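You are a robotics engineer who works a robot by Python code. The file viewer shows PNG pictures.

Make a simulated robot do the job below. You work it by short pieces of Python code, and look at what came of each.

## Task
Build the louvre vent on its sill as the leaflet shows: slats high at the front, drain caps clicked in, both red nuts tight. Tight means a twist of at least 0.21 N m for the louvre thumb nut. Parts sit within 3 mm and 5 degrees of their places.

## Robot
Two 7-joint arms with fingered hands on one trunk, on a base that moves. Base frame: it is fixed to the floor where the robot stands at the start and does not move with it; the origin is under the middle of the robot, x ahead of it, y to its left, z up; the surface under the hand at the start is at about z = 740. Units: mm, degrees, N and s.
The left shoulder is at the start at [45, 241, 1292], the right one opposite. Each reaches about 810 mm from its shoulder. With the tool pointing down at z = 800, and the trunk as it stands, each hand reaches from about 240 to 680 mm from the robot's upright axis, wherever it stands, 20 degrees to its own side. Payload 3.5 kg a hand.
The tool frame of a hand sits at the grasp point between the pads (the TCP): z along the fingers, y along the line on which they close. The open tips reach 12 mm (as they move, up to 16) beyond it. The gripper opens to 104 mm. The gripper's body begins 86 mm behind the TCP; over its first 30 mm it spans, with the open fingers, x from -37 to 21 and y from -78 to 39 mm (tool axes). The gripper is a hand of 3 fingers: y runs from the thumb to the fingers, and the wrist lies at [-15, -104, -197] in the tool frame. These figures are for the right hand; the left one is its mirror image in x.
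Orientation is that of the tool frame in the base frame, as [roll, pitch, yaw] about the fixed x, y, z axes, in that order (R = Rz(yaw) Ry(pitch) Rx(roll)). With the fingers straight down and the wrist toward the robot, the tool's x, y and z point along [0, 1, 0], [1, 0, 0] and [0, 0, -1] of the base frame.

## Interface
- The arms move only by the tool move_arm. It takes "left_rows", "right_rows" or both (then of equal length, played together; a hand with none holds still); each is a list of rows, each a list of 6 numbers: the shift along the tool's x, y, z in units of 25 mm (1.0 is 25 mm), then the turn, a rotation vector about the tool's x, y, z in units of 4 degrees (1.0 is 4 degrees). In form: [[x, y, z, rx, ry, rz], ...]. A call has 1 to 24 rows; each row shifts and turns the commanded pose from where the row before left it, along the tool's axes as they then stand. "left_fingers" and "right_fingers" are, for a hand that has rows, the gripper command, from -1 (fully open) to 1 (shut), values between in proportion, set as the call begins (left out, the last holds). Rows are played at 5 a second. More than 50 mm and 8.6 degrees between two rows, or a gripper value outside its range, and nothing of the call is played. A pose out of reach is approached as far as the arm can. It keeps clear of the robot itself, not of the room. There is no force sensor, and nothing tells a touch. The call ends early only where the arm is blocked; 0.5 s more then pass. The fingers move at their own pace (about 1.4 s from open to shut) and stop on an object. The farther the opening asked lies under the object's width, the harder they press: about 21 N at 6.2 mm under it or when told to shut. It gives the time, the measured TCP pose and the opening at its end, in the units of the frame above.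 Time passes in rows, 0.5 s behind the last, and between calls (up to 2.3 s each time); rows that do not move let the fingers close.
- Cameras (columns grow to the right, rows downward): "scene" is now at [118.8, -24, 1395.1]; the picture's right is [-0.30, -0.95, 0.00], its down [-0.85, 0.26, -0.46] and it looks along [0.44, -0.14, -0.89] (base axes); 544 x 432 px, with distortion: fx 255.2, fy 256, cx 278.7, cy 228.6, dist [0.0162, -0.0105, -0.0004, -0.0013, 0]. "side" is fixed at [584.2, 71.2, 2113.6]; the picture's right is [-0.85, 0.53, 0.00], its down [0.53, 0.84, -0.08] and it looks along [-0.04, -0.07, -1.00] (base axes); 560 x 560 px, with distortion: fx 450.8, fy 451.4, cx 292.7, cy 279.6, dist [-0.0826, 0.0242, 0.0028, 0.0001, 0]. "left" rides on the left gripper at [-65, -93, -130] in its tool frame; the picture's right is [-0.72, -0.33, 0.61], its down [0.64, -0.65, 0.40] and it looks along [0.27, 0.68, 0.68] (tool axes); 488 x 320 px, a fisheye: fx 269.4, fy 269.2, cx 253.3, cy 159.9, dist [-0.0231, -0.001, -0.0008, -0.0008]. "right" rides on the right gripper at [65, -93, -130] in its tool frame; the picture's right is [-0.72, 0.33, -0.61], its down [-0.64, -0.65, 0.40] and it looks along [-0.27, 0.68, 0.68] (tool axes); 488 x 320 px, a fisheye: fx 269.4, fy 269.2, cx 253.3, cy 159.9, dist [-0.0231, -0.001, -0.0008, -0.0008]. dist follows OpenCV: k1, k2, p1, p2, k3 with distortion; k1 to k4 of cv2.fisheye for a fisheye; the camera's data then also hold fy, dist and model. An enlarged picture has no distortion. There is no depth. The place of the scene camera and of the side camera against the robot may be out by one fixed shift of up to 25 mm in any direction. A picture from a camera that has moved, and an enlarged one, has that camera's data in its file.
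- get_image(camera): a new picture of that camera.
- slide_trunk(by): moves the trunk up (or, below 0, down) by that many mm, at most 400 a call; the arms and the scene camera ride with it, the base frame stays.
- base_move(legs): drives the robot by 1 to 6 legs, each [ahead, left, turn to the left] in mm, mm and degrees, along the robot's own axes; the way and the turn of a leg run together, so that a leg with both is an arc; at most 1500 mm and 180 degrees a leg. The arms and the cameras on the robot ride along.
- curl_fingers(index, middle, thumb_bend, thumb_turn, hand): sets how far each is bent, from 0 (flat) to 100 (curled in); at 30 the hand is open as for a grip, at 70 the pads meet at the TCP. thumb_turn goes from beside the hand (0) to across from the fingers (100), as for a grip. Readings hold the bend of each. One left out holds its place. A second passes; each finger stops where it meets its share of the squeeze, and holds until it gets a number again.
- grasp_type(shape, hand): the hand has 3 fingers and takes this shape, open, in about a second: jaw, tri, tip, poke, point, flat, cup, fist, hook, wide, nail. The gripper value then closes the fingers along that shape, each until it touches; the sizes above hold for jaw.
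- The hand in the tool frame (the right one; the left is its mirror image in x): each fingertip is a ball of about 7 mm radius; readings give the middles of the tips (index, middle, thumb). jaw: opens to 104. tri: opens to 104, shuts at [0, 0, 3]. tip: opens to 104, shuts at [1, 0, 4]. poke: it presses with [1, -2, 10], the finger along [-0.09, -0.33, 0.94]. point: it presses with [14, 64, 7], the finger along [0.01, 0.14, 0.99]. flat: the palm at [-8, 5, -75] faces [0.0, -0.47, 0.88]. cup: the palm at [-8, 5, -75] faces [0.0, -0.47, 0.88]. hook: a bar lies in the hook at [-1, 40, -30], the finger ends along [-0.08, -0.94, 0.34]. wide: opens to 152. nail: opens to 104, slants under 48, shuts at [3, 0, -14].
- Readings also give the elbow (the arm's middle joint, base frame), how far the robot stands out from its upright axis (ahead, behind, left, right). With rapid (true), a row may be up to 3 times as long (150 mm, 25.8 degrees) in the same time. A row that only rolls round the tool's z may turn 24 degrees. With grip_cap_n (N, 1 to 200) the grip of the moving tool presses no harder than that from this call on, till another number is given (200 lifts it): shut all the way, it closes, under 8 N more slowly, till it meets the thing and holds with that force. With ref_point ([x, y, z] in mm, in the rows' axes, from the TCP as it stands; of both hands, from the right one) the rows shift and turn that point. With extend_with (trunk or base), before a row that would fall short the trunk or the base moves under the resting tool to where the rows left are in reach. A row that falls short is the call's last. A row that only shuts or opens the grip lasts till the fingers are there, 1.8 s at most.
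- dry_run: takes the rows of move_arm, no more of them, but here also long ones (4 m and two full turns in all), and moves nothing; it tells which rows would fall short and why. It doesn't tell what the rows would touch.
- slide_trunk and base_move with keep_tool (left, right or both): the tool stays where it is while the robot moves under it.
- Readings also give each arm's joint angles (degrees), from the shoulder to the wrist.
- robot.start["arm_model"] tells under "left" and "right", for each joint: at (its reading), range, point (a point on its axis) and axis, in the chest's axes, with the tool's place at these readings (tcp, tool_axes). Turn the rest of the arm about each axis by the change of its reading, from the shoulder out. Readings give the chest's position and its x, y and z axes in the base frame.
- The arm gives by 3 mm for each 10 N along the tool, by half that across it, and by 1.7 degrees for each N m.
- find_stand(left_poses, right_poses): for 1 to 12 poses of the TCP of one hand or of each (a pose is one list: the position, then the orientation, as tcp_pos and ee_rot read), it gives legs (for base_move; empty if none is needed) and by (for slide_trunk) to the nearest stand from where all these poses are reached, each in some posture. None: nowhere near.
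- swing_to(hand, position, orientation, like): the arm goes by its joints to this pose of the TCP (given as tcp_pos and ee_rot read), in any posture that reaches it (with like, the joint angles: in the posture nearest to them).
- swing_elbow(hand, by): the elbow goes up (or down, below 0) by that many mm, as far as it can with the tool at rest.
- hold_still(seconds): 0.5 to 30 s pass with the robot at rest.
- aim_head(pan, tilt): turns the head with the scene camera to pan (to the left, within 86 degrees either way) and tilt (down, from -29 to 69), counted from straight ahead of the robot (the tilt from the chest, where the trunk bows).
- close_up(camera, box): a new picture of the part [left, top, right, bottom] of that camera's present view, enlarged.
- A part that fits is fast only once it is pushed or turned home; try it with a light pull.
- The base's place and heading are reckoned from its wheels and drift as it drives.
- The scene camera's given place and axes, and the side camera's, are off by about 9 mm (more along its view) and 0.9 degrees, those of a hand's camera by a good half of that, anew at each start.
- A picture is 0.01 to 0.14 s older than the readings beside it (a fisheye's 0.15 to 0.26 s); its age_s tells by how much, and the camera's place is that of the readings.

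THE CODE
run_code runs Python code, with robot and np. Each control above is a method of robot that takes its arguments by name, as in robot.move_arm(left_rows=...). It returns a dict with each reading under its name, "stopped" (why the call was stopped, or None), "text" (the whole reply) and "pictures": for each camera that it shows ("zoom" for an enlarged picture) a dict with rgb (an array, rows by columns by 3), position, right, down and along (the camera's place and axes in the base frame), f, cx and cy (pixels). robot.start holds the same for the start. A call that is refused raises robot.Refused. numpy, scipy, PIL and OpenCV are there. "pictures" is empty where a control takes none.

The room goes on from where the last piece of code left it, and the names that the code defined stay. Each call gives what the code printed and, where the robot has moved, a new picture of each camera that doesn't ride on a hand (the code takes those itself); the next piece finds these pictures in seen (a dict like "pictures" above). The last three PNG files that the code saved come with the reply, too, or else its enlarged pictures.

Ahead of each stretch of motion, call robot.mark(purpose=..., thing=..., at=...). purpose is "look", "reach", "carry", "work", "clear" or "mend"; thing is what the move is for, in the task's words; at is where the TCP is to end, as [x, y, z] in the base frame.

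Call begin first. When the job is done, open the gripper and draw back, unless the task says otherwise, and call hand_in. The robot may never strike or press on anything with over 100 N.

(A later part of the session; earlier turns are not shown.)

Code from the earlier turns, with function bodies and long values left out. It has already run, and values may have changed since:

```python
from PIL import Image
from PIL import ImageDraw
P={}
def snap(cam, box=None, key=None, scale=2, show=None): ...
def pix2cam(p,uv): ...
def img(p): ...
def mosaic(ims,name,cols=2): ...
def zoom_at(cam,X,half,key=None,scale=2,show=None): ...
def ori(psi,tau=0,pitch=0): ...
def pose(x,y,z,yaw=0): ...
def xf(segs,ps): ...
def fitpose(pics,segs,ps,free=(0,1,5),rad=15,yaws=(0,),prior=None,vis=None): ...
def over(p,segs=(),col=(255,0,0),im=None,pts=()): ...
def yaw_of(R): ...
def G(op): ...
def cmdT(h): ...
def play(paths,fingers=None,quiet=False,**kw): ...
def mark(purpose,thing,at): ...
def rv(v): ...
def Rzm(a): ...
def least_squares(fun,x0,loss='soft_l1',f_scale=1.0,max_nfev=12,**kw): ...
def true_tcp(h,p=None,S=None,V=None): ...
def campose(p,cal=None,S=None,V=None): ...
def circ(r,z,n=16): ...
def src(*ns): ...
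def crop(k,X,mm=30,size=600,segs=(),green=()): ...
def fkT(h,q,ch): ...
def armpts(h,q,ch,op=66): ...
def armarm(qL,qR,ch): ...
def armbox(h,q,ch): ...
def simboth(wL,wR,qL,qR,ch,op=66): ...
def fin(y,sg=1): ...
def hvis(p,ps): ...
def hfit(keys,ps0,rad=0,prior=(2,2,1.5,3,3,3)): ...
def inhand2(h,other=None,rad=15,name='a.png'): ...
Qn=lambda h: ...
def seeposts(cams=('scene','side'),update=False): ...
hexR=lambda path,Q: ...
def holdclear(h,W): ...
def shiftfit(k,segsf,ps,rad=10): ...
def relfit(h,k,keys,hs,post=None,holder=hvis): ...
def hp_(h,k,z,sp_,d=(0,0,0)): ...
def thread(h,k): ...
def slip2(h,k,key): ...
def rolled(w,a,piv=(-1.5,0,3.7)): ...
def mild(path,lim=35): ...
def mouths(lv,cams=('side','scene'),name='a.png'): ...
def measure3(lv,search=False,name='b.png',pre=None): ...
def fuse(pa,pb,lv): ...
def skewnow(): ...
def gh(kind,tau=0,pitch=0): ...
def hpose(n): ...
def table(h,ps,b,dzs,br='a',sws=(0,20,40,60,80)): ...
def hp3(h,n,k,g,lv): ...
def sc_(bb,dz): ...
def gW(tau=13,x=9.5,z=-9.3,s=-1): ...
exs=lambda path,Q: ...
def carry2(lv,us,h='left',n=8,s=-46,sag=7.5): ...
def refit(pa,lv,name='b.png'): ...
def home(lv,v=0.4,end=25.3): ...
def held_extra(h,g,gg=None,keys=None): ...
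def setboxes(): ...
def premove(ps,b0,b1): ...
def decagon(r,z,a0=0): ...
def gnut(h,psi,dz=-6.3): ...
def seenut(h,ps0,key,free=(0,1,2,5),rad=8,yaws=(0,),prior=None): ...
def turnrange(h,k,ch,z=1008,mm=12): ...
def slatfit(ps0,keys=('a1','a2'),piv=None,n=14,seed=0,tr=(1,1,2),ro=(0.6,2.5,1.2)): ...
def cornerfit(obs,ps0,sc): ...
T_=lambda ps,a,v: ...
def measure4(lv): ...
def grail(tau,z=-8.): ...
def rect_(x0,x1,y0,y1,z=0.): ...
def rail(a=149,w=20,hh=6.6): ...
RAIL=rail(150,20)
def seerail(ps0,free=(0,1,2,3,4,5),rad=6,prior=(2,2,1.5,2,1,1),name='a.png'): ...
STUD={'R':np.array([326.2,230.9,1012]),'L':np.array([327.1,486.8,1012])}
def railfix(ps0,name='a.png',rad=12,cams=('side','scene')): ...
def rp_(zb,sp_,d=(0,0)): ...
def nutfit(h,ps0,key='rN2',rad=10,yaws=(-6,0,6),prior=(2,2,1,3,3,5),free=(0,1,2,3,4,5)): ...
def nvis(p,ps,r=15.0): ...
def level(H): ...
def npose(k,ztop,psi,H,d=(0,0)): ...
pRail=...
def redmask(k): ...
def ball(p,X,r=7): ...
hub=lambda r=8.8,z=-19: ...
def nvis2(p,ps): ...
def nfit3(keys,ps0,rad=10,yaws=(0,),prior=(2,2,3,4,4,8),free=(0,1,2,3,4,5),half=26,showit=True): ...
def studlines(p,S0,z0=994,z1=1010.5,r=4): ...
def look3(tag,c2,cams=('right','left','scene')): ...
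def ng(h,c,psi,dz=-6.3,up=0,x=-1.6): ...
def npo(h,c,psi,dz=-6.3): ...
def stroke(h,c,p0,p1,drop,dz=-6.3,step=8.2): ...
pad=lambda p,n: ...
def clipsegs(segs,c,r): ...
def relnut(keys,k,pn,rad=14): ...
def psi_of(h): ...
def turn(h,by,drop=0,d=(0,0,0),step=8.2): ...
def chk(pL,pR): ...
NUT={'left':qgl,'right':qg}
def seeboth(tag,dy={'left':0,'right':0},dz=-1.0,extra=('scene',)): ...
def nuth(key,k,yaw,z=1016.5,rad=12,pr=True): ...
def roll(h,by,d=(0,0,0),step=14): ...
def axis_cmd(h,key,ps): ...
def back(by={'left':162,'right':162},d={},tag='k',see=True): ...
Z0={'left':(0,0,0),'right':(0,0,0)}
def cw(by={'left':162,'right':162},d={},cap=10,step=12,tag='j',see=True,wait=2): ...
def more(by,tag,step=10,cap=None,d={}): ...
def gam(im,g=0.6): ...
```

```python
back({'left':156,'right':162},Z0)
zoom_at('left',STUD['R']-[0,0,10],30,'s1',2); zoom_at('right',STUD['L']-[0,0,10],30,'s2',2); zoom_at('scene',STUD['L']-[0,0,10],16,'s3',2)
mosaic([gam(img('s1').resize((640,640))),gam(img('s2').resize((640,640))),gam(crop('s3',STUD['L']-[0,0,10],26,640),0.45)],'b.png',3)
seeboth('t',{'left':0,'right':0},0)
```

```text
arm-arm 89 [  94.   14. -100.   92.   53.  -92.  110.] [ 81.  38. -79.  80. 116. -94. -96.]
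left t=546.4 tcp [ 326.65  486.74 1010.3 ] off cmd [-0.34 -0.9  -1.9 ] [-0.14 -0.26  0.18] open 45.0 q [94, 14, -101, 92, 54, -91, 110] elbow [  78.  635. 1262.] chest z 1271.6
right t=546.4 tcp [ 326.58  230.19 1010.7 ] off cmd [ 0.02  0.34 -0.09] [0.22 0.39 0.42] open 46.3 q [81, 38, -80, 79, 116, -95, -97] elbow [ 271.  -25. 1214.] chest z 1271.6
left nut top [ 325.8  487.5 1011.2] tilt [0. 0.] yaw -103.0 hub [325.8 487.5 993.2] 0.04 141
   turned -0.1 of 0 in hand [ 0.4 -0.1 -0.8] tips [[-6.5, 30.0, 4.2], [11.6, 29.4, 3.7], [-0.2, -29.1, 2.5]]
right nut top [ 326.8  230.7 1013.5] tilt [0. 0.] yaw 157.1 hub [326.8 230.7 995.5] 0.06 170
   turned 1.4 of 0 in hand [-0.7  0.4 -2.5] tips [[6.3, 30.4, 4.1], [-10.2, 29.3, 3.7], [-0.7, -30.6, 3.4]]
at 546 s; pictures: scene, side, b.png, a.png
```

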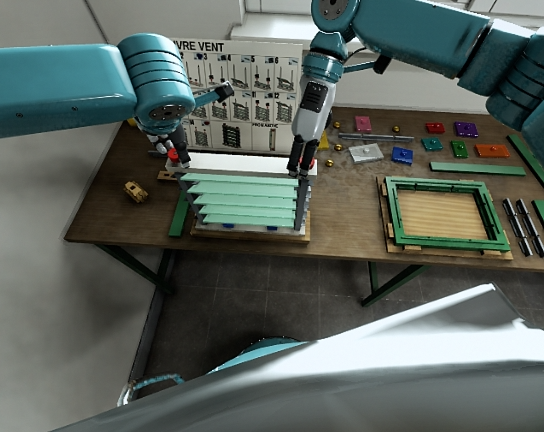

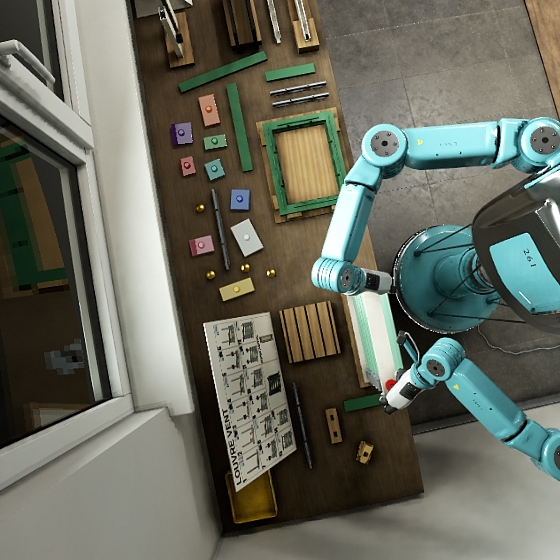

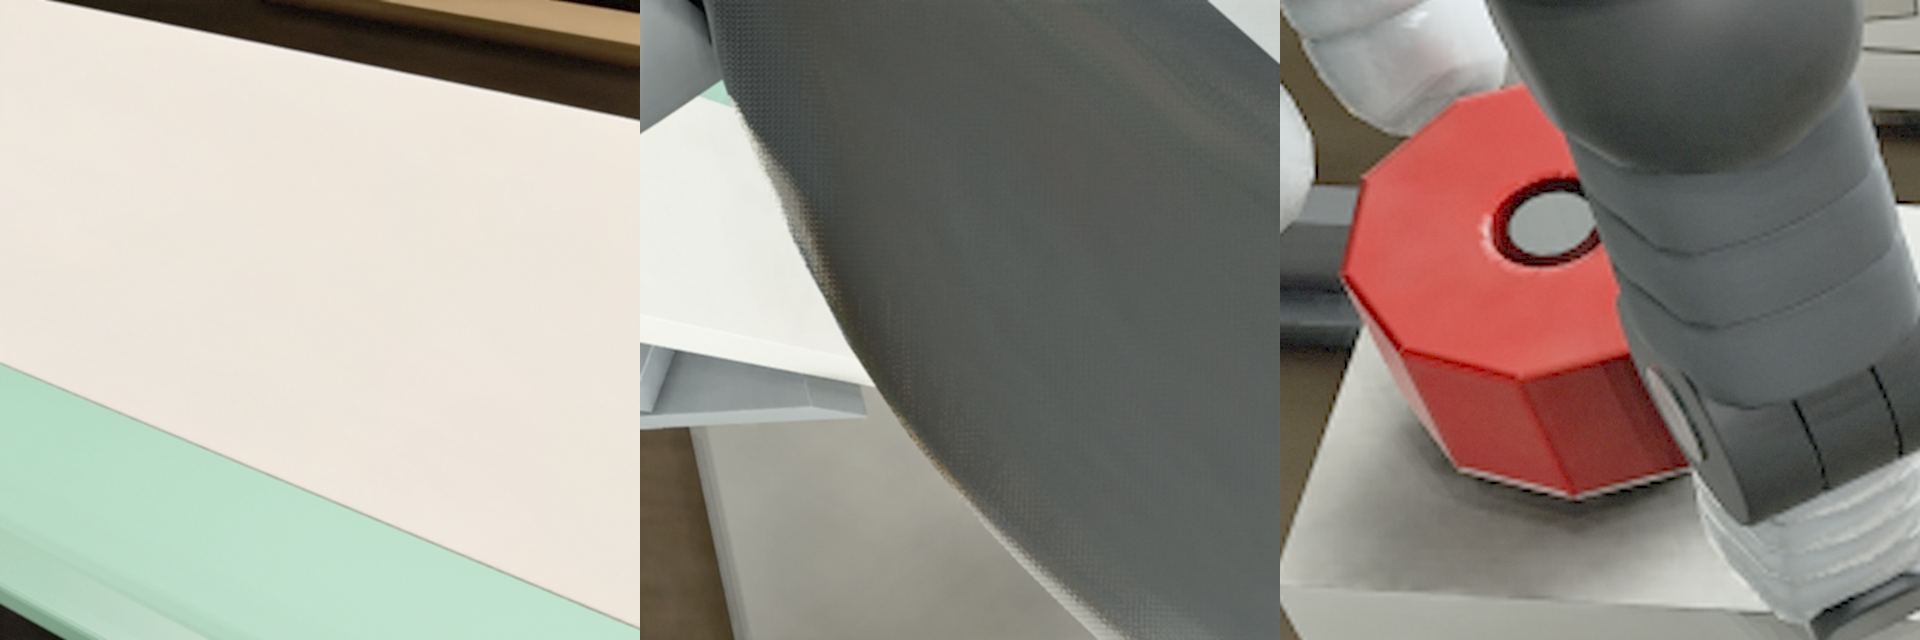

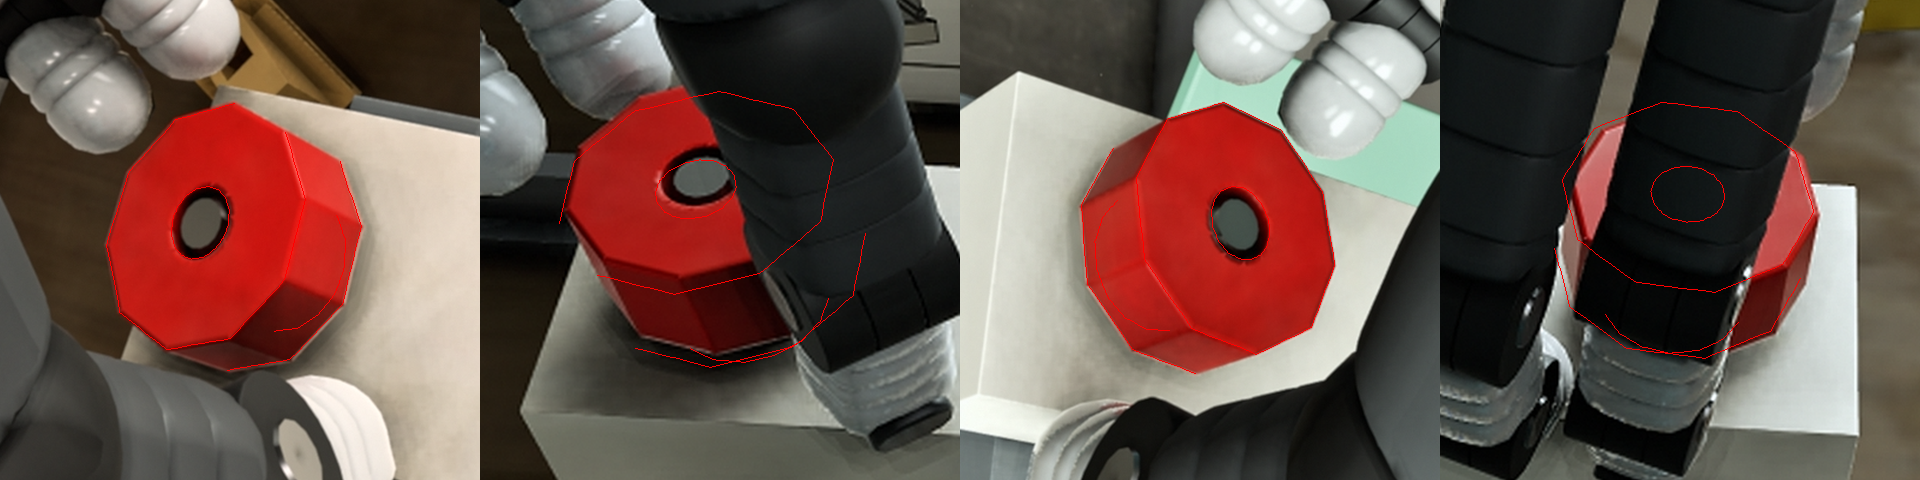

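```python
cw({'left':56,'right':56},{'left':(0,0,-0.7),'right':(0,0,-0.3)},tag='u',step=10)
```

```text
arm-arm 91 [  97.   30. -104.  100.   59.  -52.   57.] [ 78.  56. -81. 105. 104. -59. -41.]
left t=549.7 tcp [ 328.23  488.51 1010.4 ] off cmd [ 1.24  0.87 -1.1 ] [-0.17 -0.07  0.28] open 19.8 q [96, 30, -104, 100, 58, -52, 57] elbow [  29.  705. 1270.] chest z 1271.7
right t=549.7 tcp [ 327.68  230.39 1010.  ] off cmd [ 1.12  0.54 -0.49] [-0.12  0.25  0.02] open 23.4 q [78, 56, -81, 104, 104, -59, -42] elbow [ 240. -117. 1219.] chest z 1271.7
left nut top [ 327.8  487.1 1011.9] tilt [0. 0.] yaw -174.6 hub [327.8 487.1 993.9] 0.11 141
   turned -71.6 of -56 in hand [-1.8  0.2 -1.8] tips [[-6.5, 16.9, 4.3], [11.5, 13.5, 3.1], [-0.3, -20.0, 2.8]]
right nut top [ 327.   231.1 1012.6] tilt [0. 0.] yaw 104.4 hub [327.  231.1 994.6] 0.12 150
   turned -52.7 of -56 in hand [ 0.1  0.5 -2.4] tips [[6.0, 19.0, 4.4], [-10.4, 16.3, 3.5], [-1.4, -18.5, 3.3]]
at 550 s; pictures: scene, side, a.png
```

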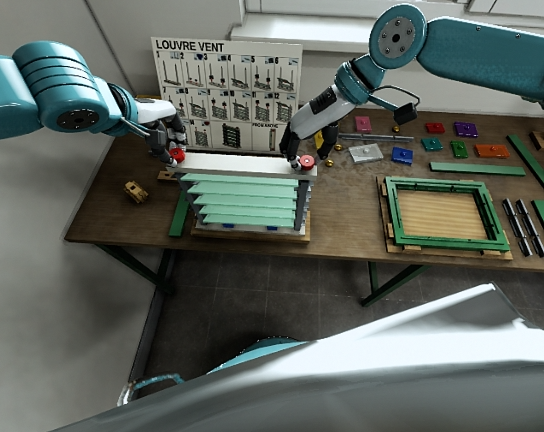

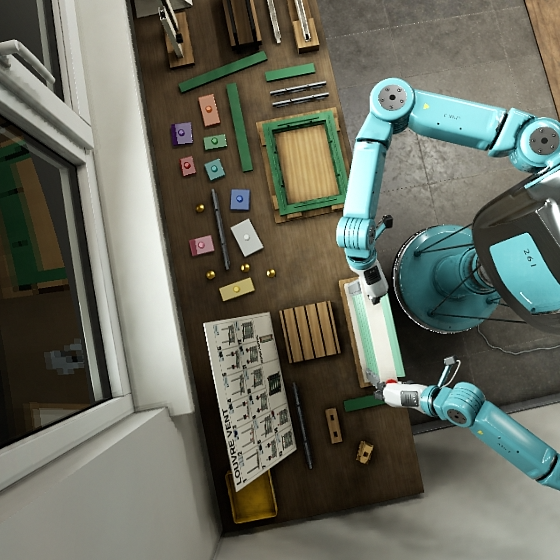

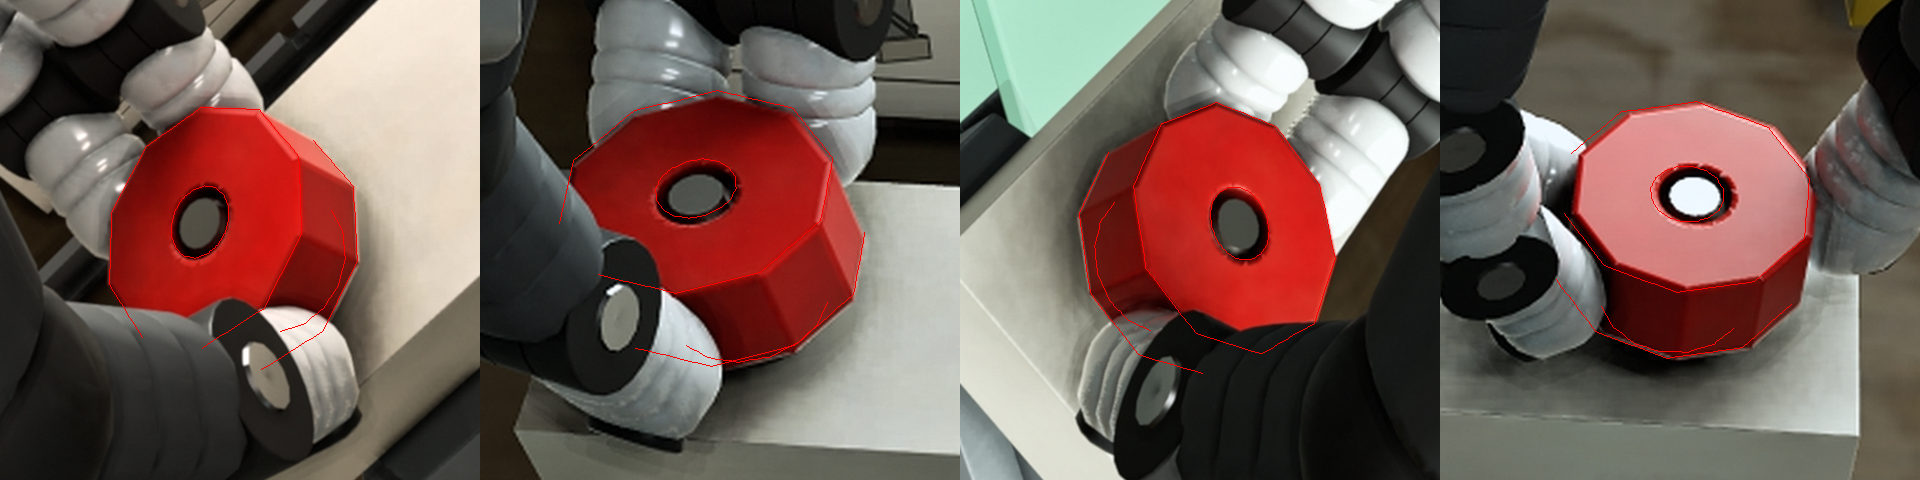

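```python
cl,Rl=cmdT('left')
pL=[(cl,Rl)]*3+[(cl,Rl@Rzm(a)) for a in (3,6,9,12,14.5,17)]; pR=[cmdT('right')]+roll('right',-106,(0,0,0),11); chk(pL,pR)
mark('work','red nut',cl)
play({'left':pL,'right':pR+[pR[-1]]},{'left':1.0,'right':1.0},grip_cap_n=200)
seeboth('v',{'left':-8,'right':-106},0)
```

```text
arm-arm 121 [  97.   31. -105.   96.   73.  -42.   29.] [  74.   44.  -81.  128.   39. -104.  100.]
left t=552.5 tcp [ 328.38  488.67 1010.7 ] off cmd [ 1.39  1.03 -0.8 ] [-0.13 -0.2   0.38] open 16.5 q [96, 32, -104, 96, 73, -42, 29] elbow [  22.  711. 1272.] chest z 1271.0
right t=552.5 tcp [ 327.72  226.87 1010.6 ] off cmd [ 1.16 -2.97  0.11] [-0.14  0.06  0.02] open 17.2 q [74, 44, -81, 128, 39, -103, 100] elbow [ 254.  -61. 1191.] chest z 1271.0
left nut top [ 327.2  487.  1012.2] tilt [0. 0.] yaw 169.8 hub [327.2 487.  994.2] 0.1 132
   turned -15.6 of -8 in hand [-1.9  0.4 -1.8] tips [[-5.3, 17.2, 4.7], [10.7, 14.7, 4.1], [-0.8, -19.3, 3.0]]
right nut top [ 326.8  231.7 1013.6] tilt [0. 0.] yaw 17.5 hub [326.8 231.7 995.6] 0.08 137
   turned -86.9 of -106 in hand [ 4.3 -1.3 -3.5] tips [[6.5, 17.3, 3.8], [-10.6, 11.4, 2.1], [-8.3, -15.7, 1.8]]
at 553 s; pictures: scene, side, a.png
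```

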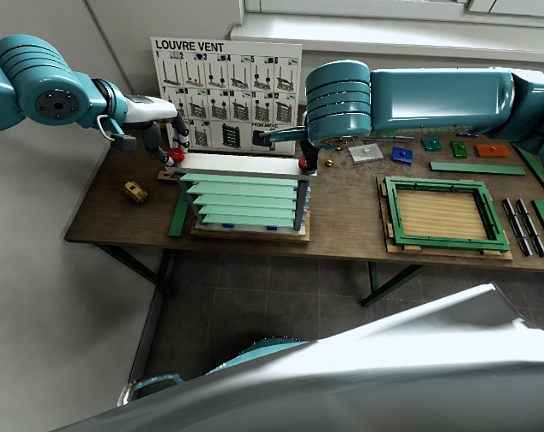

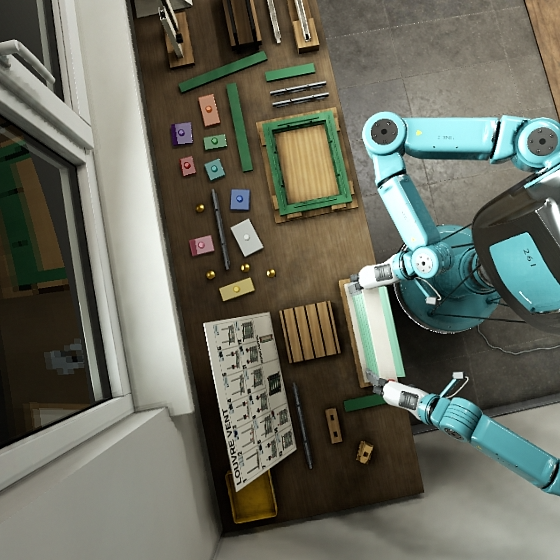

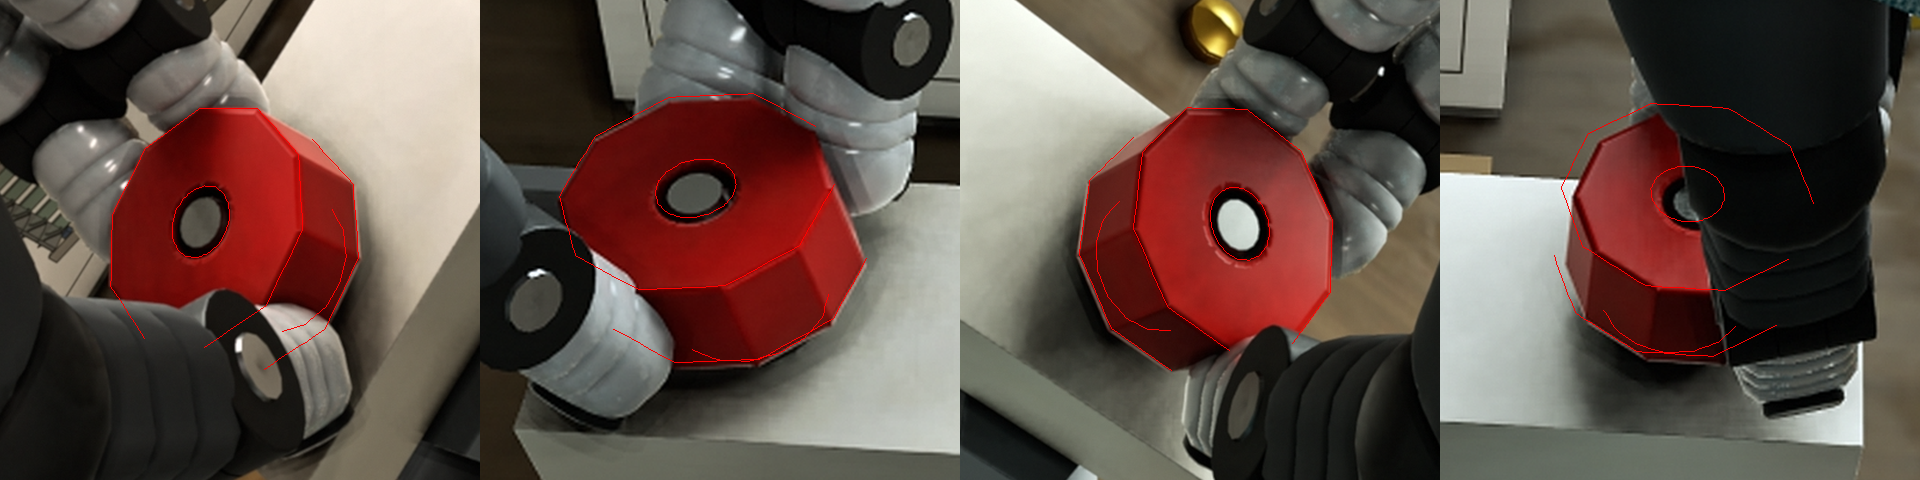

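```python
def studrel(key,k,z,yaw=None):
    S=STUD[k]; best=None
    for y in np.arange(0,36,6):
        ps,e,n=fitpose([key],None,pose(S[0],S[1],z,y),free=(0,1,5),rad=14,prior=(3,3,10),vis=nvis)
        if best is None or n/(e+0.1)>best[0]: best=(n/(e+0.1),ps,e,n)
    _,ps,e,n=best
    c=campose(P[key])[0]-ps[0]; hor=np.r_[c[:2]/np.linalg.norm(c[:2]),0]; lat=np.cross(hor,[0,0,1])
    cs=circ(3.3,0); far=[s for s in cs if (s[0]+s[1])@hor/2<(0.5 if z>1013.6 else 9)]
    p2,e2,n2=fitpose([key],far,(np.r_[ps[0][:2],1012],np.eye(3)),free=(0,1),rad=8,prior=(2,2))
    dd=p2[0]-np.r_[ps[0][:2],1012]; dz=-(dd@hor)*c[2]/np.linalg.norm(c[:2])
    return ps[0][2]-1012-dz,dd@lat,yaw_of(ps[1])%36,e,e2,n2,crop(key,ps[0],9,240,xf(circ(4.4,0),ps),xf(far,p2))
ims=[]
for h,k,zs in (('le','L',[1014,1013.5,1012.9,1012.3,1012.2,1012,1012,1011.9,1011.9]),('ri','R',[1015.2,1014.6,1014,1013.4,1013.1,1012.8,1012.8,1012.6,1012.4])):
    for t_,z in zip('mnopqrtuv',zs):
        if t_=='m': continue
        o=studrel(t_+h,k,z); print(t_+h,np.round(o[:-1],2)); ims.append(o[-1])
mosaic(ims,'a.png',8)
```

```text
nle [ 1.98 -0.18 11.97  0.11  0.05 25.  ]
ole [ 1.46 -0.2  25.05  0.08  0.1  27.  ]
ple [ 1.59  0.36  7.6   0.1   0.21 27.  ]
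qle [ 0.44 -0.   18.79  0.13  0.14 29.  ]
rle [ 0.11 -0.13  2.98  0.1   0.13 28.  ]
tle [ 0.37 -0.14  4.73  0.11  0.12 27.  ]
ule [ 0.2  -0.03  5.08  0.1   0.07 24.  ]
vle [ 0.03 -0.03 25.78  0.1   0.12 28.  ]
nri [ 2.58 -0.09 21.34  0.11  0.1  18.  ]
ori [ 2.25 -0.07  6.69  0.1   0.08 18.  ]
pri [ 1.51 -0.23 26.05  0.11  0.1  31.  ]
qri [ 0.98  0.    4.24  0.11  0.12 27.  ]
rri [ 0.8   0.11 11.63  0.1   0.1  28.  ]
tri [ 0.67  0.12 13.16  0.12  0.12 26.  ]
uri [ 0.43 -0.2  32.75  0.1   0.15 27.  ]
vri [ 0.69 -0.13 16.8   0.07  0.11 32.  ]
at 553 s; pictures: a.png
```

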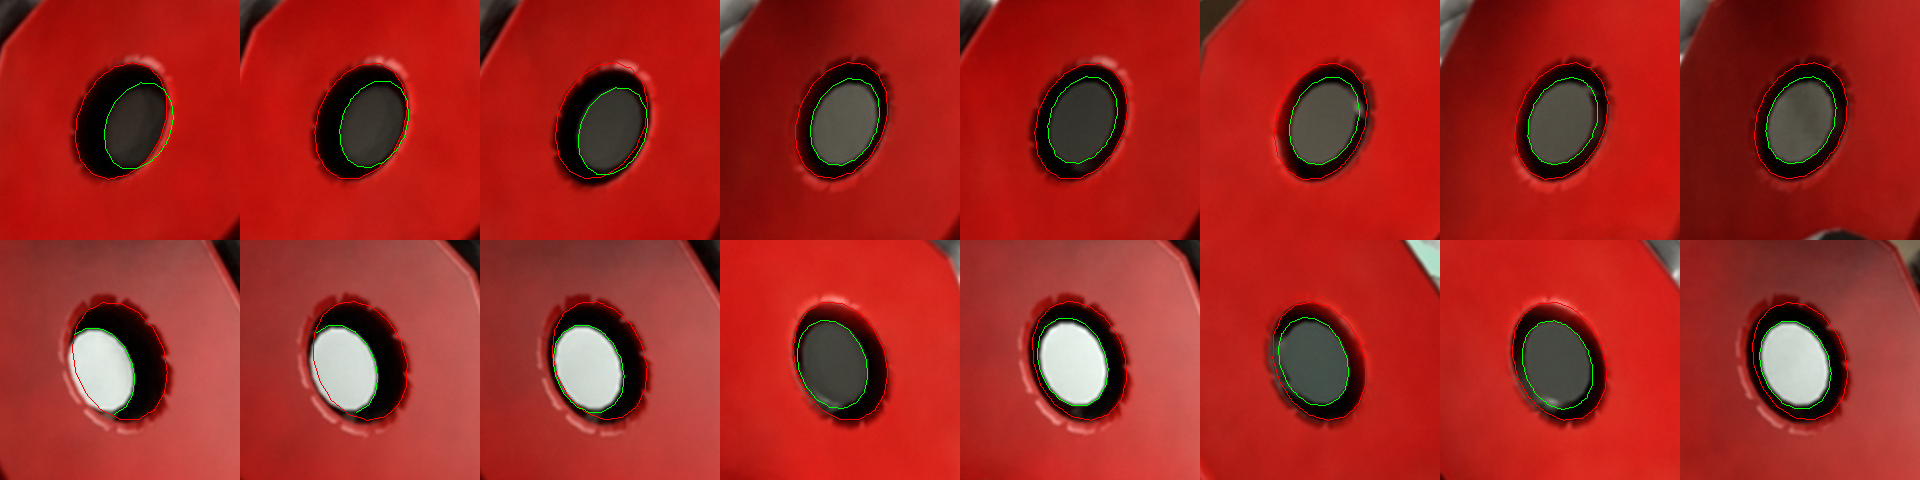

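```python
dR=ori(143.5)@[1.4,1.4,0]; dR[2]=-0.3
pR=[cmdT('right')]*3+roll('right',146.5,dR,16); cl,Rl=cmdT('left')
pL=[(cl,Rl)]*5+[(cl,Rl@Rzm(a)) for a in (4,10,16,22,26,28)]; chk(pL,pR)
mark('work','red nut',cl)
play({'left':pL,'right':pR+[pR[-1]]},{'left':1.0,'right':G(46)},grip_cap_n=12)
seeboth('w',{'left':-14,'right':0},0)
```

```text
arm-arm 121 [ 91.  30. -96.  82. 104. -48. -27.] [ 81.  43. -81.  86. 117. -84. -83.]
left t=556.8 tcp [ 327.92  486.79 1010.2 ] off cmd [ 0.93 -0.85 -1.3 ] [-0.31 -0.19  0.28] open 17.6 q [91, 30, -97, 82, 104, -47, -26] elbow [  28.  704. 1252.] chest z 1273.3
right t=556.8 tcp [ 325.36  228.02 1008.9 ] off cmd [ 0.76 -1.53 -1.29] [-0.17  0.29  0.21] open 46.6 q [80, 43, -79, 86, 116, -85, -84] elbow [ 266.  -51. 1216.] chest z 1273.3
left nut top [ 325.4  487.3 1012.9] tilt [0. 0.] yaw 146.8 hub [325.4 487.3 994.9] 0.09 120
   turned -23.0 of -14 in hand [-2.4 -0.6 -2.8] tips [[-5.3, 17.2, 4.7], [11.8, 12.7, 4.2], [-1.4, -20.0, 2.4]]
right nut top [ 325.7  230.2 1012.6] tilt [0. 0.] yaw 19.4 hub [325.7 230.2 994.6] 0.06 175
   turned 1.9 of 0 in hand [-0.5  0.9 -2.8] tips [[6.9, 30.1, 4.5], [-11.3, 30.3, 3.7], [-0.2, -31.5, 2.6]]
at 557 s; pictures: scene, side, a.png
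```

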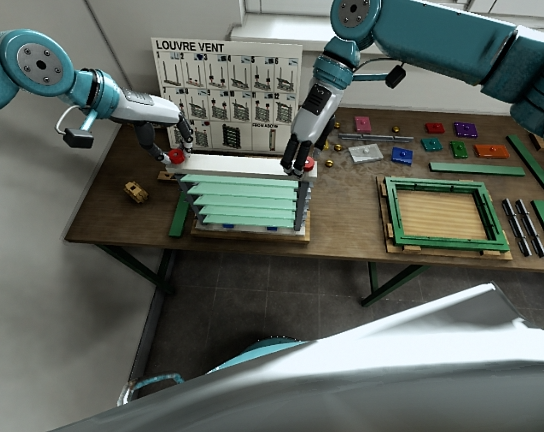

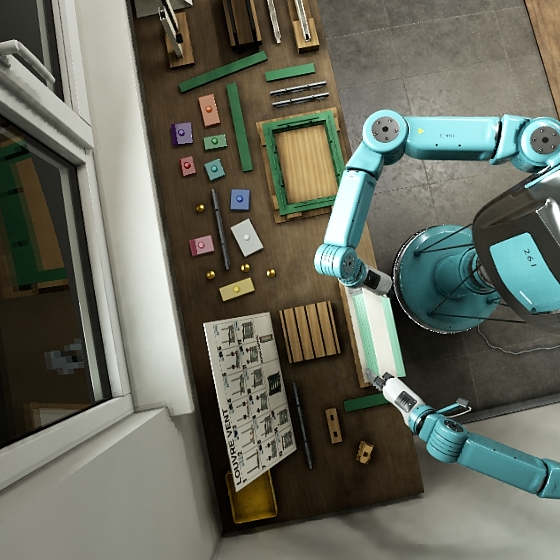

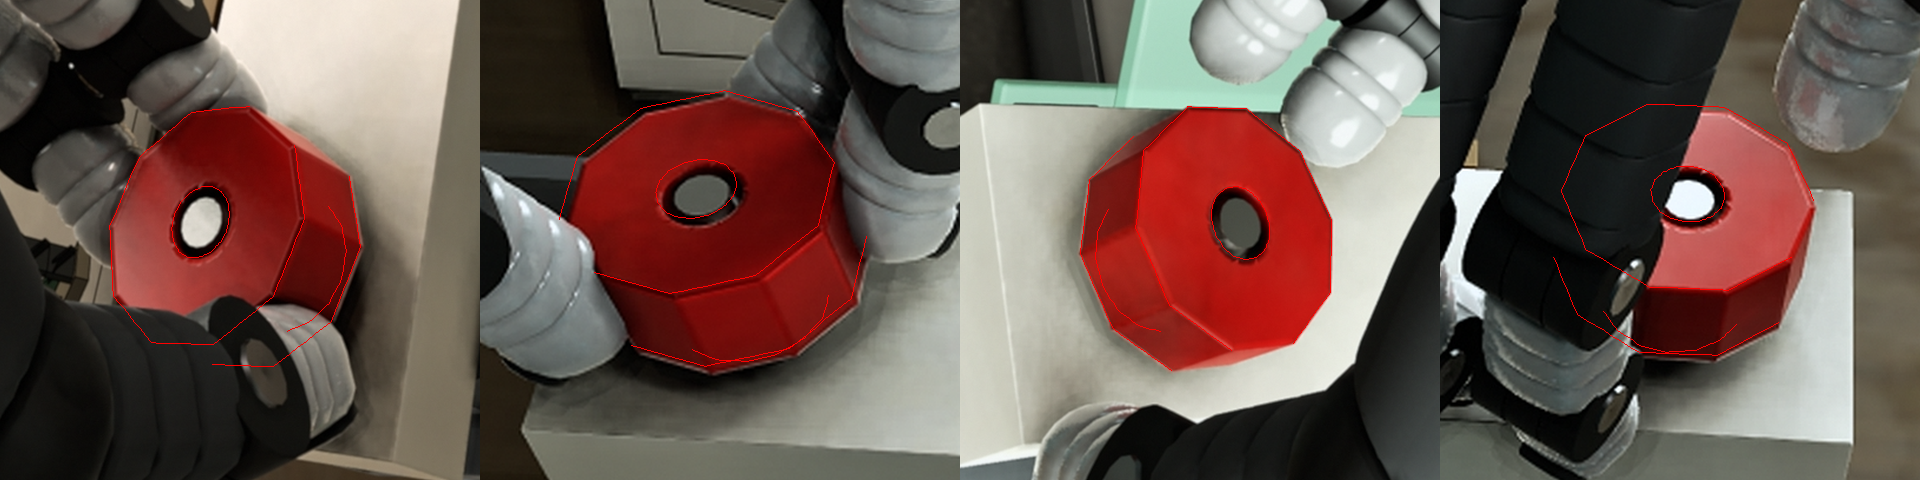

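```python
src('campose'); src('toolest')
def railyaw(key,k):
    segs=[s for s in clipsegs(RAIL,np.array([128 if k=='R' else -128,0,0]),70) if max(abs(s[0][1]),abs(s[1][1]))>10 or abs(s[0][0])>140]
    c0=np.array([128 if k=='R' else -128,0,0.]); segs=[(a-c0,b-c0) for a,b in segs]; p0=(pRail[0]+pRail[1]@c0,pRail[1])
    r,e,n=fitpose([key],segs,p0,free=(0,1,5),rad=14,prior=(3,3,2))
    return yaw_of(r[1])-yaw_of(pRail[1]),e,n,r[0]-p0[0],over(key,xf(segs,r)).resize((400,400))
ims=[]
for h,k,ps in (('left','L',dict(j=-112.9,k=-106.9,l=-106.9,m=-106.9,n=-106.9,o=-106.9,p=-106.9,q=-16.9,r=-106.9,u=-6.9,v=-23.9,w=-51.9)),('right','R',dict(n=-3,o=-3,p=-3,q=93,r=-3,u=103,v=-3))):
    for t_,c in ps.items():
        key=t_+h[:2]; y,e,n,d,im=railyaw(key,k); R=true_tcp(h,P[key])[1]; py=np.degrees(np.arctan2(R[1,1],R[0,1]))
        print(key,'read-cmd',round(py-c,2),'rail',round(y,2),'true-cmd',round(py-c-y,2),round(e,2),n,d.round(1))
        if t_ in 'qruvw': ims.append(im)
mosaic(ims,'a.png',5)
```

```text
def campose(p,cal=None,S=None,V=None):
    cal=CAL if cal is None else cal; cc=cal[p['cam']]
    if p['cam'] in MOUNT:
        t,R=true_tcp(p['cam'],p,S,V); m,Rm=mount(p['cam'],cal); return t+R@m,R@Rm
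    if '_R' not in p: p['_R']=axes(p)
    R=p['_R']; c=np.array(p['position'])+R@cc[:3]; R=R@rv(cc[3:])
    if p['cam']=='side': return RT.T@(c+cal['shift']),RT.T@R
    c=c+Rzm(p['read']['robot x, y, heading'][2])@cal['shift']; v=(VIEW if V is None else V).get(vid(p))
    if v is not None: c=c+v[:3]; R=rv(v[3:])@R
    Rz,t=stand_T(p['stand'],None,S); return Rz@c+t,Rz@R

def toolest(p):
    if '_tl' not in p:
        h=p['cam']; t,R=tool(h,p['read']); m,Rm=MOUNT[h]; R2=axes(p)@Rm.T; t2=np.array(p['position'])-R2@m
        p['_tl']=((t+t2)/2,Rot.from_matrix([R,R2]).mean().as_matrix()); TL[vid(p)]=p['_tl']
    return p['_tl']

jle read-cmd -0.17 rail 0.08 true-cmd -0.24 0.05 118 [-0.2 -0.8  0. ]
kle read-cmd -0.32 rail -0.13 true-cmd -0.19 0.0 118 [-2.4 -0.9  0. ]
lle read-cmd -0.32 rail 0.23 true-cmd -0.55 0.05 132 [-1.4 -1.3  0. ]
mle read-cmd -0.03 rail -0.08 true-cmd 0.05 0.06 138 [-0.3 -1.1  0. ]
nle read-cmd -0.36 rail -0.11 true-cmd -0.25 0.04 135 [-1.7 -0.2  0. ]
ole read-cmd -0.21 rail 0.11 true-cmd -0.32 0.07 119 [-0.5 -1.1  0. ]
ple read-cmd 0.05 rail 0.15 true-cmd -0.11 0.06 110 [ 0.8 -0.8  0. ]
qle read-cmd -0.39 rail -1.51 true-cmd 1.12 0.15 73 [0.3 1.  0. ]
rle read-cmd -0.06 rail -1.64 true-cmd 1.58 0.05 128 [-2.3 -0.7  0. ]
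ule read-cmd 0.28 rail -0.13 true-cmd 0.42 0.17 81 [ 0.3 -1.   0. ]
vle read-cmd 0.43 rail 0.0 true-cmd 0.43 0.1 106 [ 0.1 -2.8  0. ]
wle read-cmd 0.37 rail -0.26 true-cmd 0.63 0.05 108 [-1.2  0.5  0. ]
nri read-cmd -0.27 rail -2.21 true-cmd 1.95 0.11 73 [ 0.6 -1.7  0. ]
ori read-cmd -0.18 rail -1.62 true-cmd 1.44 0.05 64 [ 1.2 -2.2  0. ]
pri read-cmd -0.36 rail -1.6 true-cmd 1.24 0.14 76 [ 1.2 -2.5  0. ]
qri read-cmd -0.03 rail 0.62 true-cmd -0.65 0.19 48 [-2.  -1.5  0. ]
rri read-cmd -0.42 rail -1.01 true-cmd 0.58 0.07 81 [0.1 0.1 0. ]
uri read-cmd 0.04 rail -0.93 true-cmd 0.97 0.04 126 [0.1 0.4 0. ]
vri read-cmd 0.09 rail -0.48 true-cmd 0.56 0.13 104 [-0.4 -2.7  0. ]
at 557 s; pictures: a.png
```

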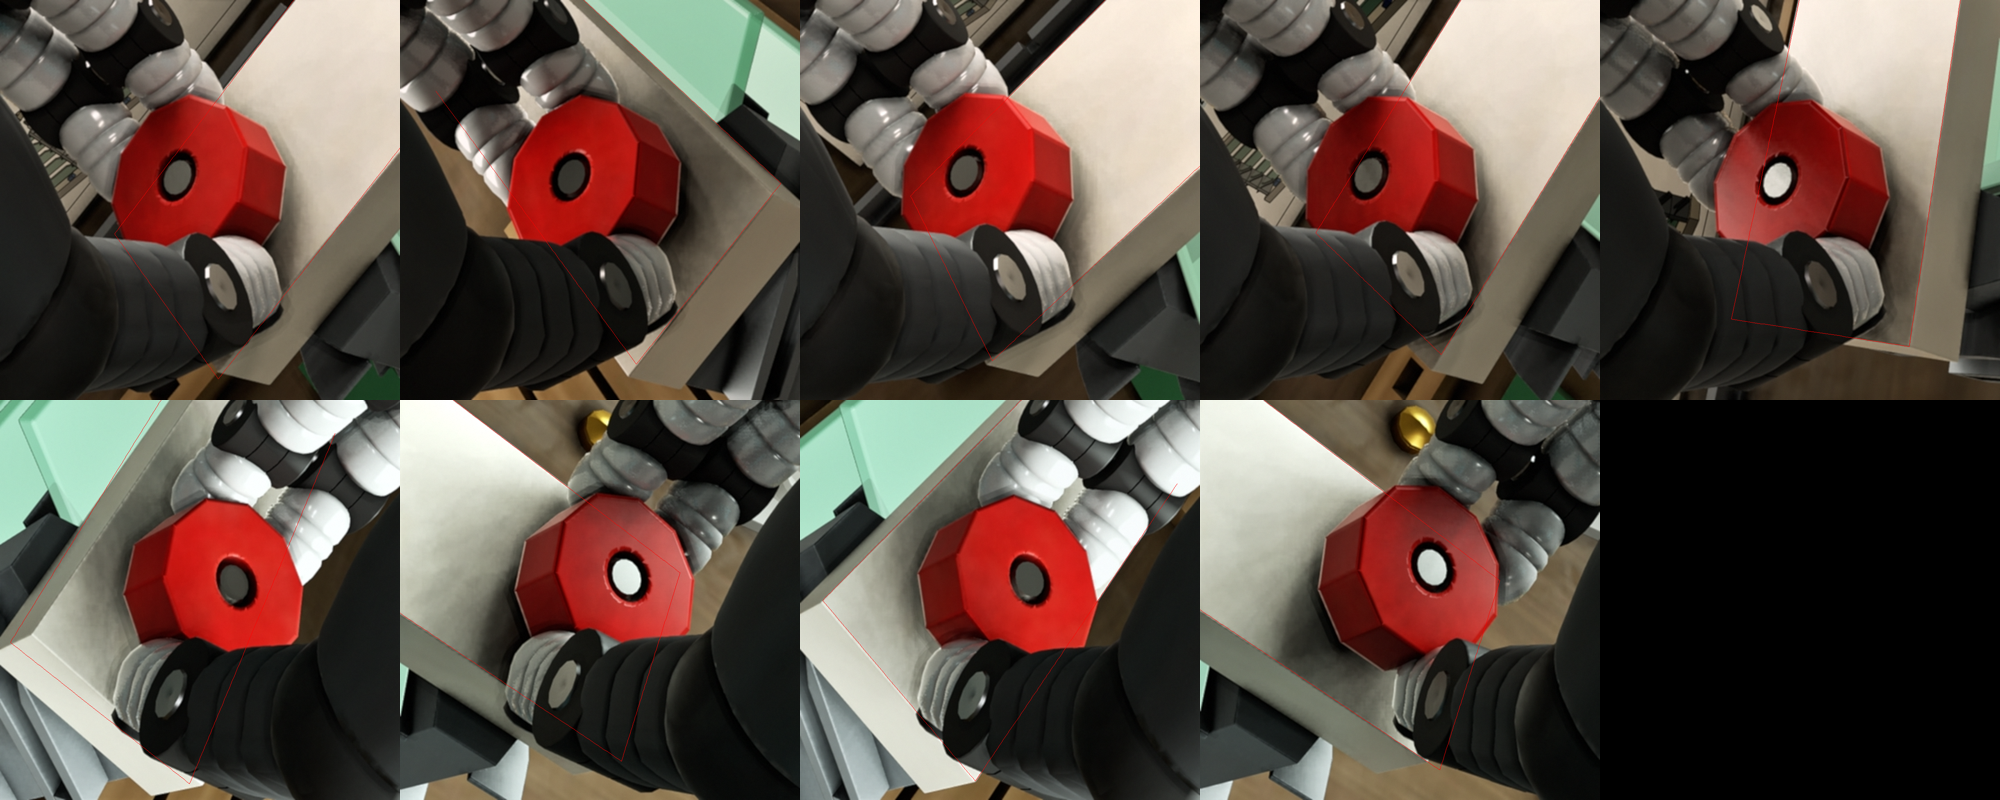

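```python
import cv2
BOXES=[(0,0,160,160),(160,0,320,160),(328,0,488,160),(0,160,160,320),(160,160,320,320),(328,160,488,320)]
def frames(h,tag): return [snap(h,b,f'{tag}{i}',1) for i,b in enumerate(BOXES)]
def camtwist(h,A,B,showit=True):
    X=[];D=[];ims=[]
    for a,b in zip(A,B):
        ga,gb=[cv2.GaussianBlur(cv2.cvtColor(p['rgb'],cv2.COLOR_RGB2GRAY),(0,0),1.0) for p in (a,b)]
        gb=np.clip(gb*(ga.mean()/gb.mean()),0,255).astype(np.uint8)
        f=cv2.goodFeaturesToTrack(ga,120,0.04,10,blockSize=7)
        if f is None: continue
        g,st,_=cv2.calcOpticalFlowPyrLK(ga,gb,f,None,winSize=(21,21),maxLevel=3); f2,st2,_=cv2.calcOpticalFlowPyrLK(gb,ga,g,None,winSize=(21,21),maxLevel=3)
        ok=(st[:,0]&st2[:,0]).astype(bool)&(np.linalg.norm(f2-f,axis=2)[:,0]<0.3); f=f[ok,0]; g=g[ok,0]
        c,R=campose(a); da=pix2cam(a,f)@R.T; db=pix2cam(a,g)@R.T; da/=np.linalg.norm(da,axis=1)[:,None]; db/=np.linalg.norm(db,axis=1)[:,None]
        im=Image.fromarray(a['rgb']); dr=ImageDraw.Draw(im)
        for u,v,p,p2 in zip(da,db,f,g):
            s=(750-c[2])/u[2] if u[2]<-0.15 else 1200; x=c+u*s; s2=(994-c[2])/min(u[2],-0.01); x2=c+u*s2
            if 280<x2[0]<350 and 205<x2[1]<512: x=x2
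            elif x[0]<250: x=c+u*(0-c[2])/u[2]
            X.append(x); D.append(v); dr.line([tuple(p),tuple(p+(p2-p)*6)],fill=(0,255,0)); dr.ellipse([p[0]-2,p[1]-2,p[0]+2,p[1]+2],outline=(255,0,0))
        ims.append(im.resize((400,400)))
    X=np.array(X); D=np.array(D); t=true_tcp(h,A[0])[0]; U=X-c; U/=np.linalg.norm(U,axis=1)[:,None]; mv=np.linalg.norm(U-D,axis=1)*1000
    if showit: mosaic(ims,'b.png',3)
    keep=mv>0.25*np.percentile(mv,75)
    def res(x):
        Rw=rv(x[3:]); c2=t+x[:3]+Rw@(c-t); u=(X[keep]-c2)@Rw; u/=np.linalg.norm(u,axis=1)[:,None]; return np.r_[((u-D[keep])*1000).ravel(),x[:3]/3]
    x=least_squares(res,np.zeros(6),loss='soft_l1',f_scale=0.5).x; x=least_squares(res,x,loss='cauchy',f_scale=0.3).x; r=np.linalg.norm(res(x)[:-3].reshape(-1,3),axis=1)
    print(h,'hand moved',x[:3].round(2),'turned',x[3:].round(3),'n',keep.sum(),'of',len(X),'inl',(r<0.6).sum(),'med',np.median(r).round(2),'-> twist N m',round(-x[5]/1.7,3)); return x
FA=frames('left','fa')
cr,Rr=cmdT('right'); cr2=cr+Rr@[1.2,1.3,0]
mark('work','red nut',cr2)
play({'left':[cmdT('left')]*5,'right':[(cr2,Rr)]*5},{'left':G(46),'right':1.0},grip_cap_n=12)
FB=frames('left','fb'); x=camtwist('left',FA,FB)
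seeboth('x',{'left':0,'right':0},0)
```

```text
left t=558.2 tcp [ 327.31  486.99 1009.9 ] off cmd [ 0.32 -0.65 -1.6 ] [-0.15 -0.07  0.08] open 45.8 q [91, 30, -96, 82, 104, -47, -27] elbow [  25.  703. 1250.] chest z 1273.3
right t=558.2 tcp [ 322.85  229.32 1008.5 ] off cmd [ 0.   -0.05 -1.69] [-0.25  0.35  0.11] open 25.8 q [80, 43, -80, 86, 116, -84, -83] elbow [ 262.  -54. 1216.] chest z 1273.3
left hand moved [-0.81 -0.18 -0.56] turned [ 0.11  0.09 -0.32] n 373 of 402 inl 237 med 0.28 -> twist N m 0.188
left nut top [ 328.   486.4 1011. ] tilt [0. 0.] yaw 147.7 hub [328.  486.4 993. ] 0.08 146
   turned 0.9 of 0 in hand [ 0.2  1.9 -1.5] tips [[-6.8, 30.2, 3.8], [11.5, 31.0, 3.7], [-0.4, -32.1, 2.3]]
right nut top [ 326.5  231.1 1013. ] tilt [0. 0.] yaw 17.7 hub [326.5 231.1 995. ] 0.1 152
   turned -1.7 of 0 in hand [-2.8 -2.1 -4. ] tips [[6.0, 16.5, 3.6], [-11.0, 18.6, 4.0], [0.7, -24.1, 3.0]]
at 558 s; pictures: scene, side, b.png, a.png
```

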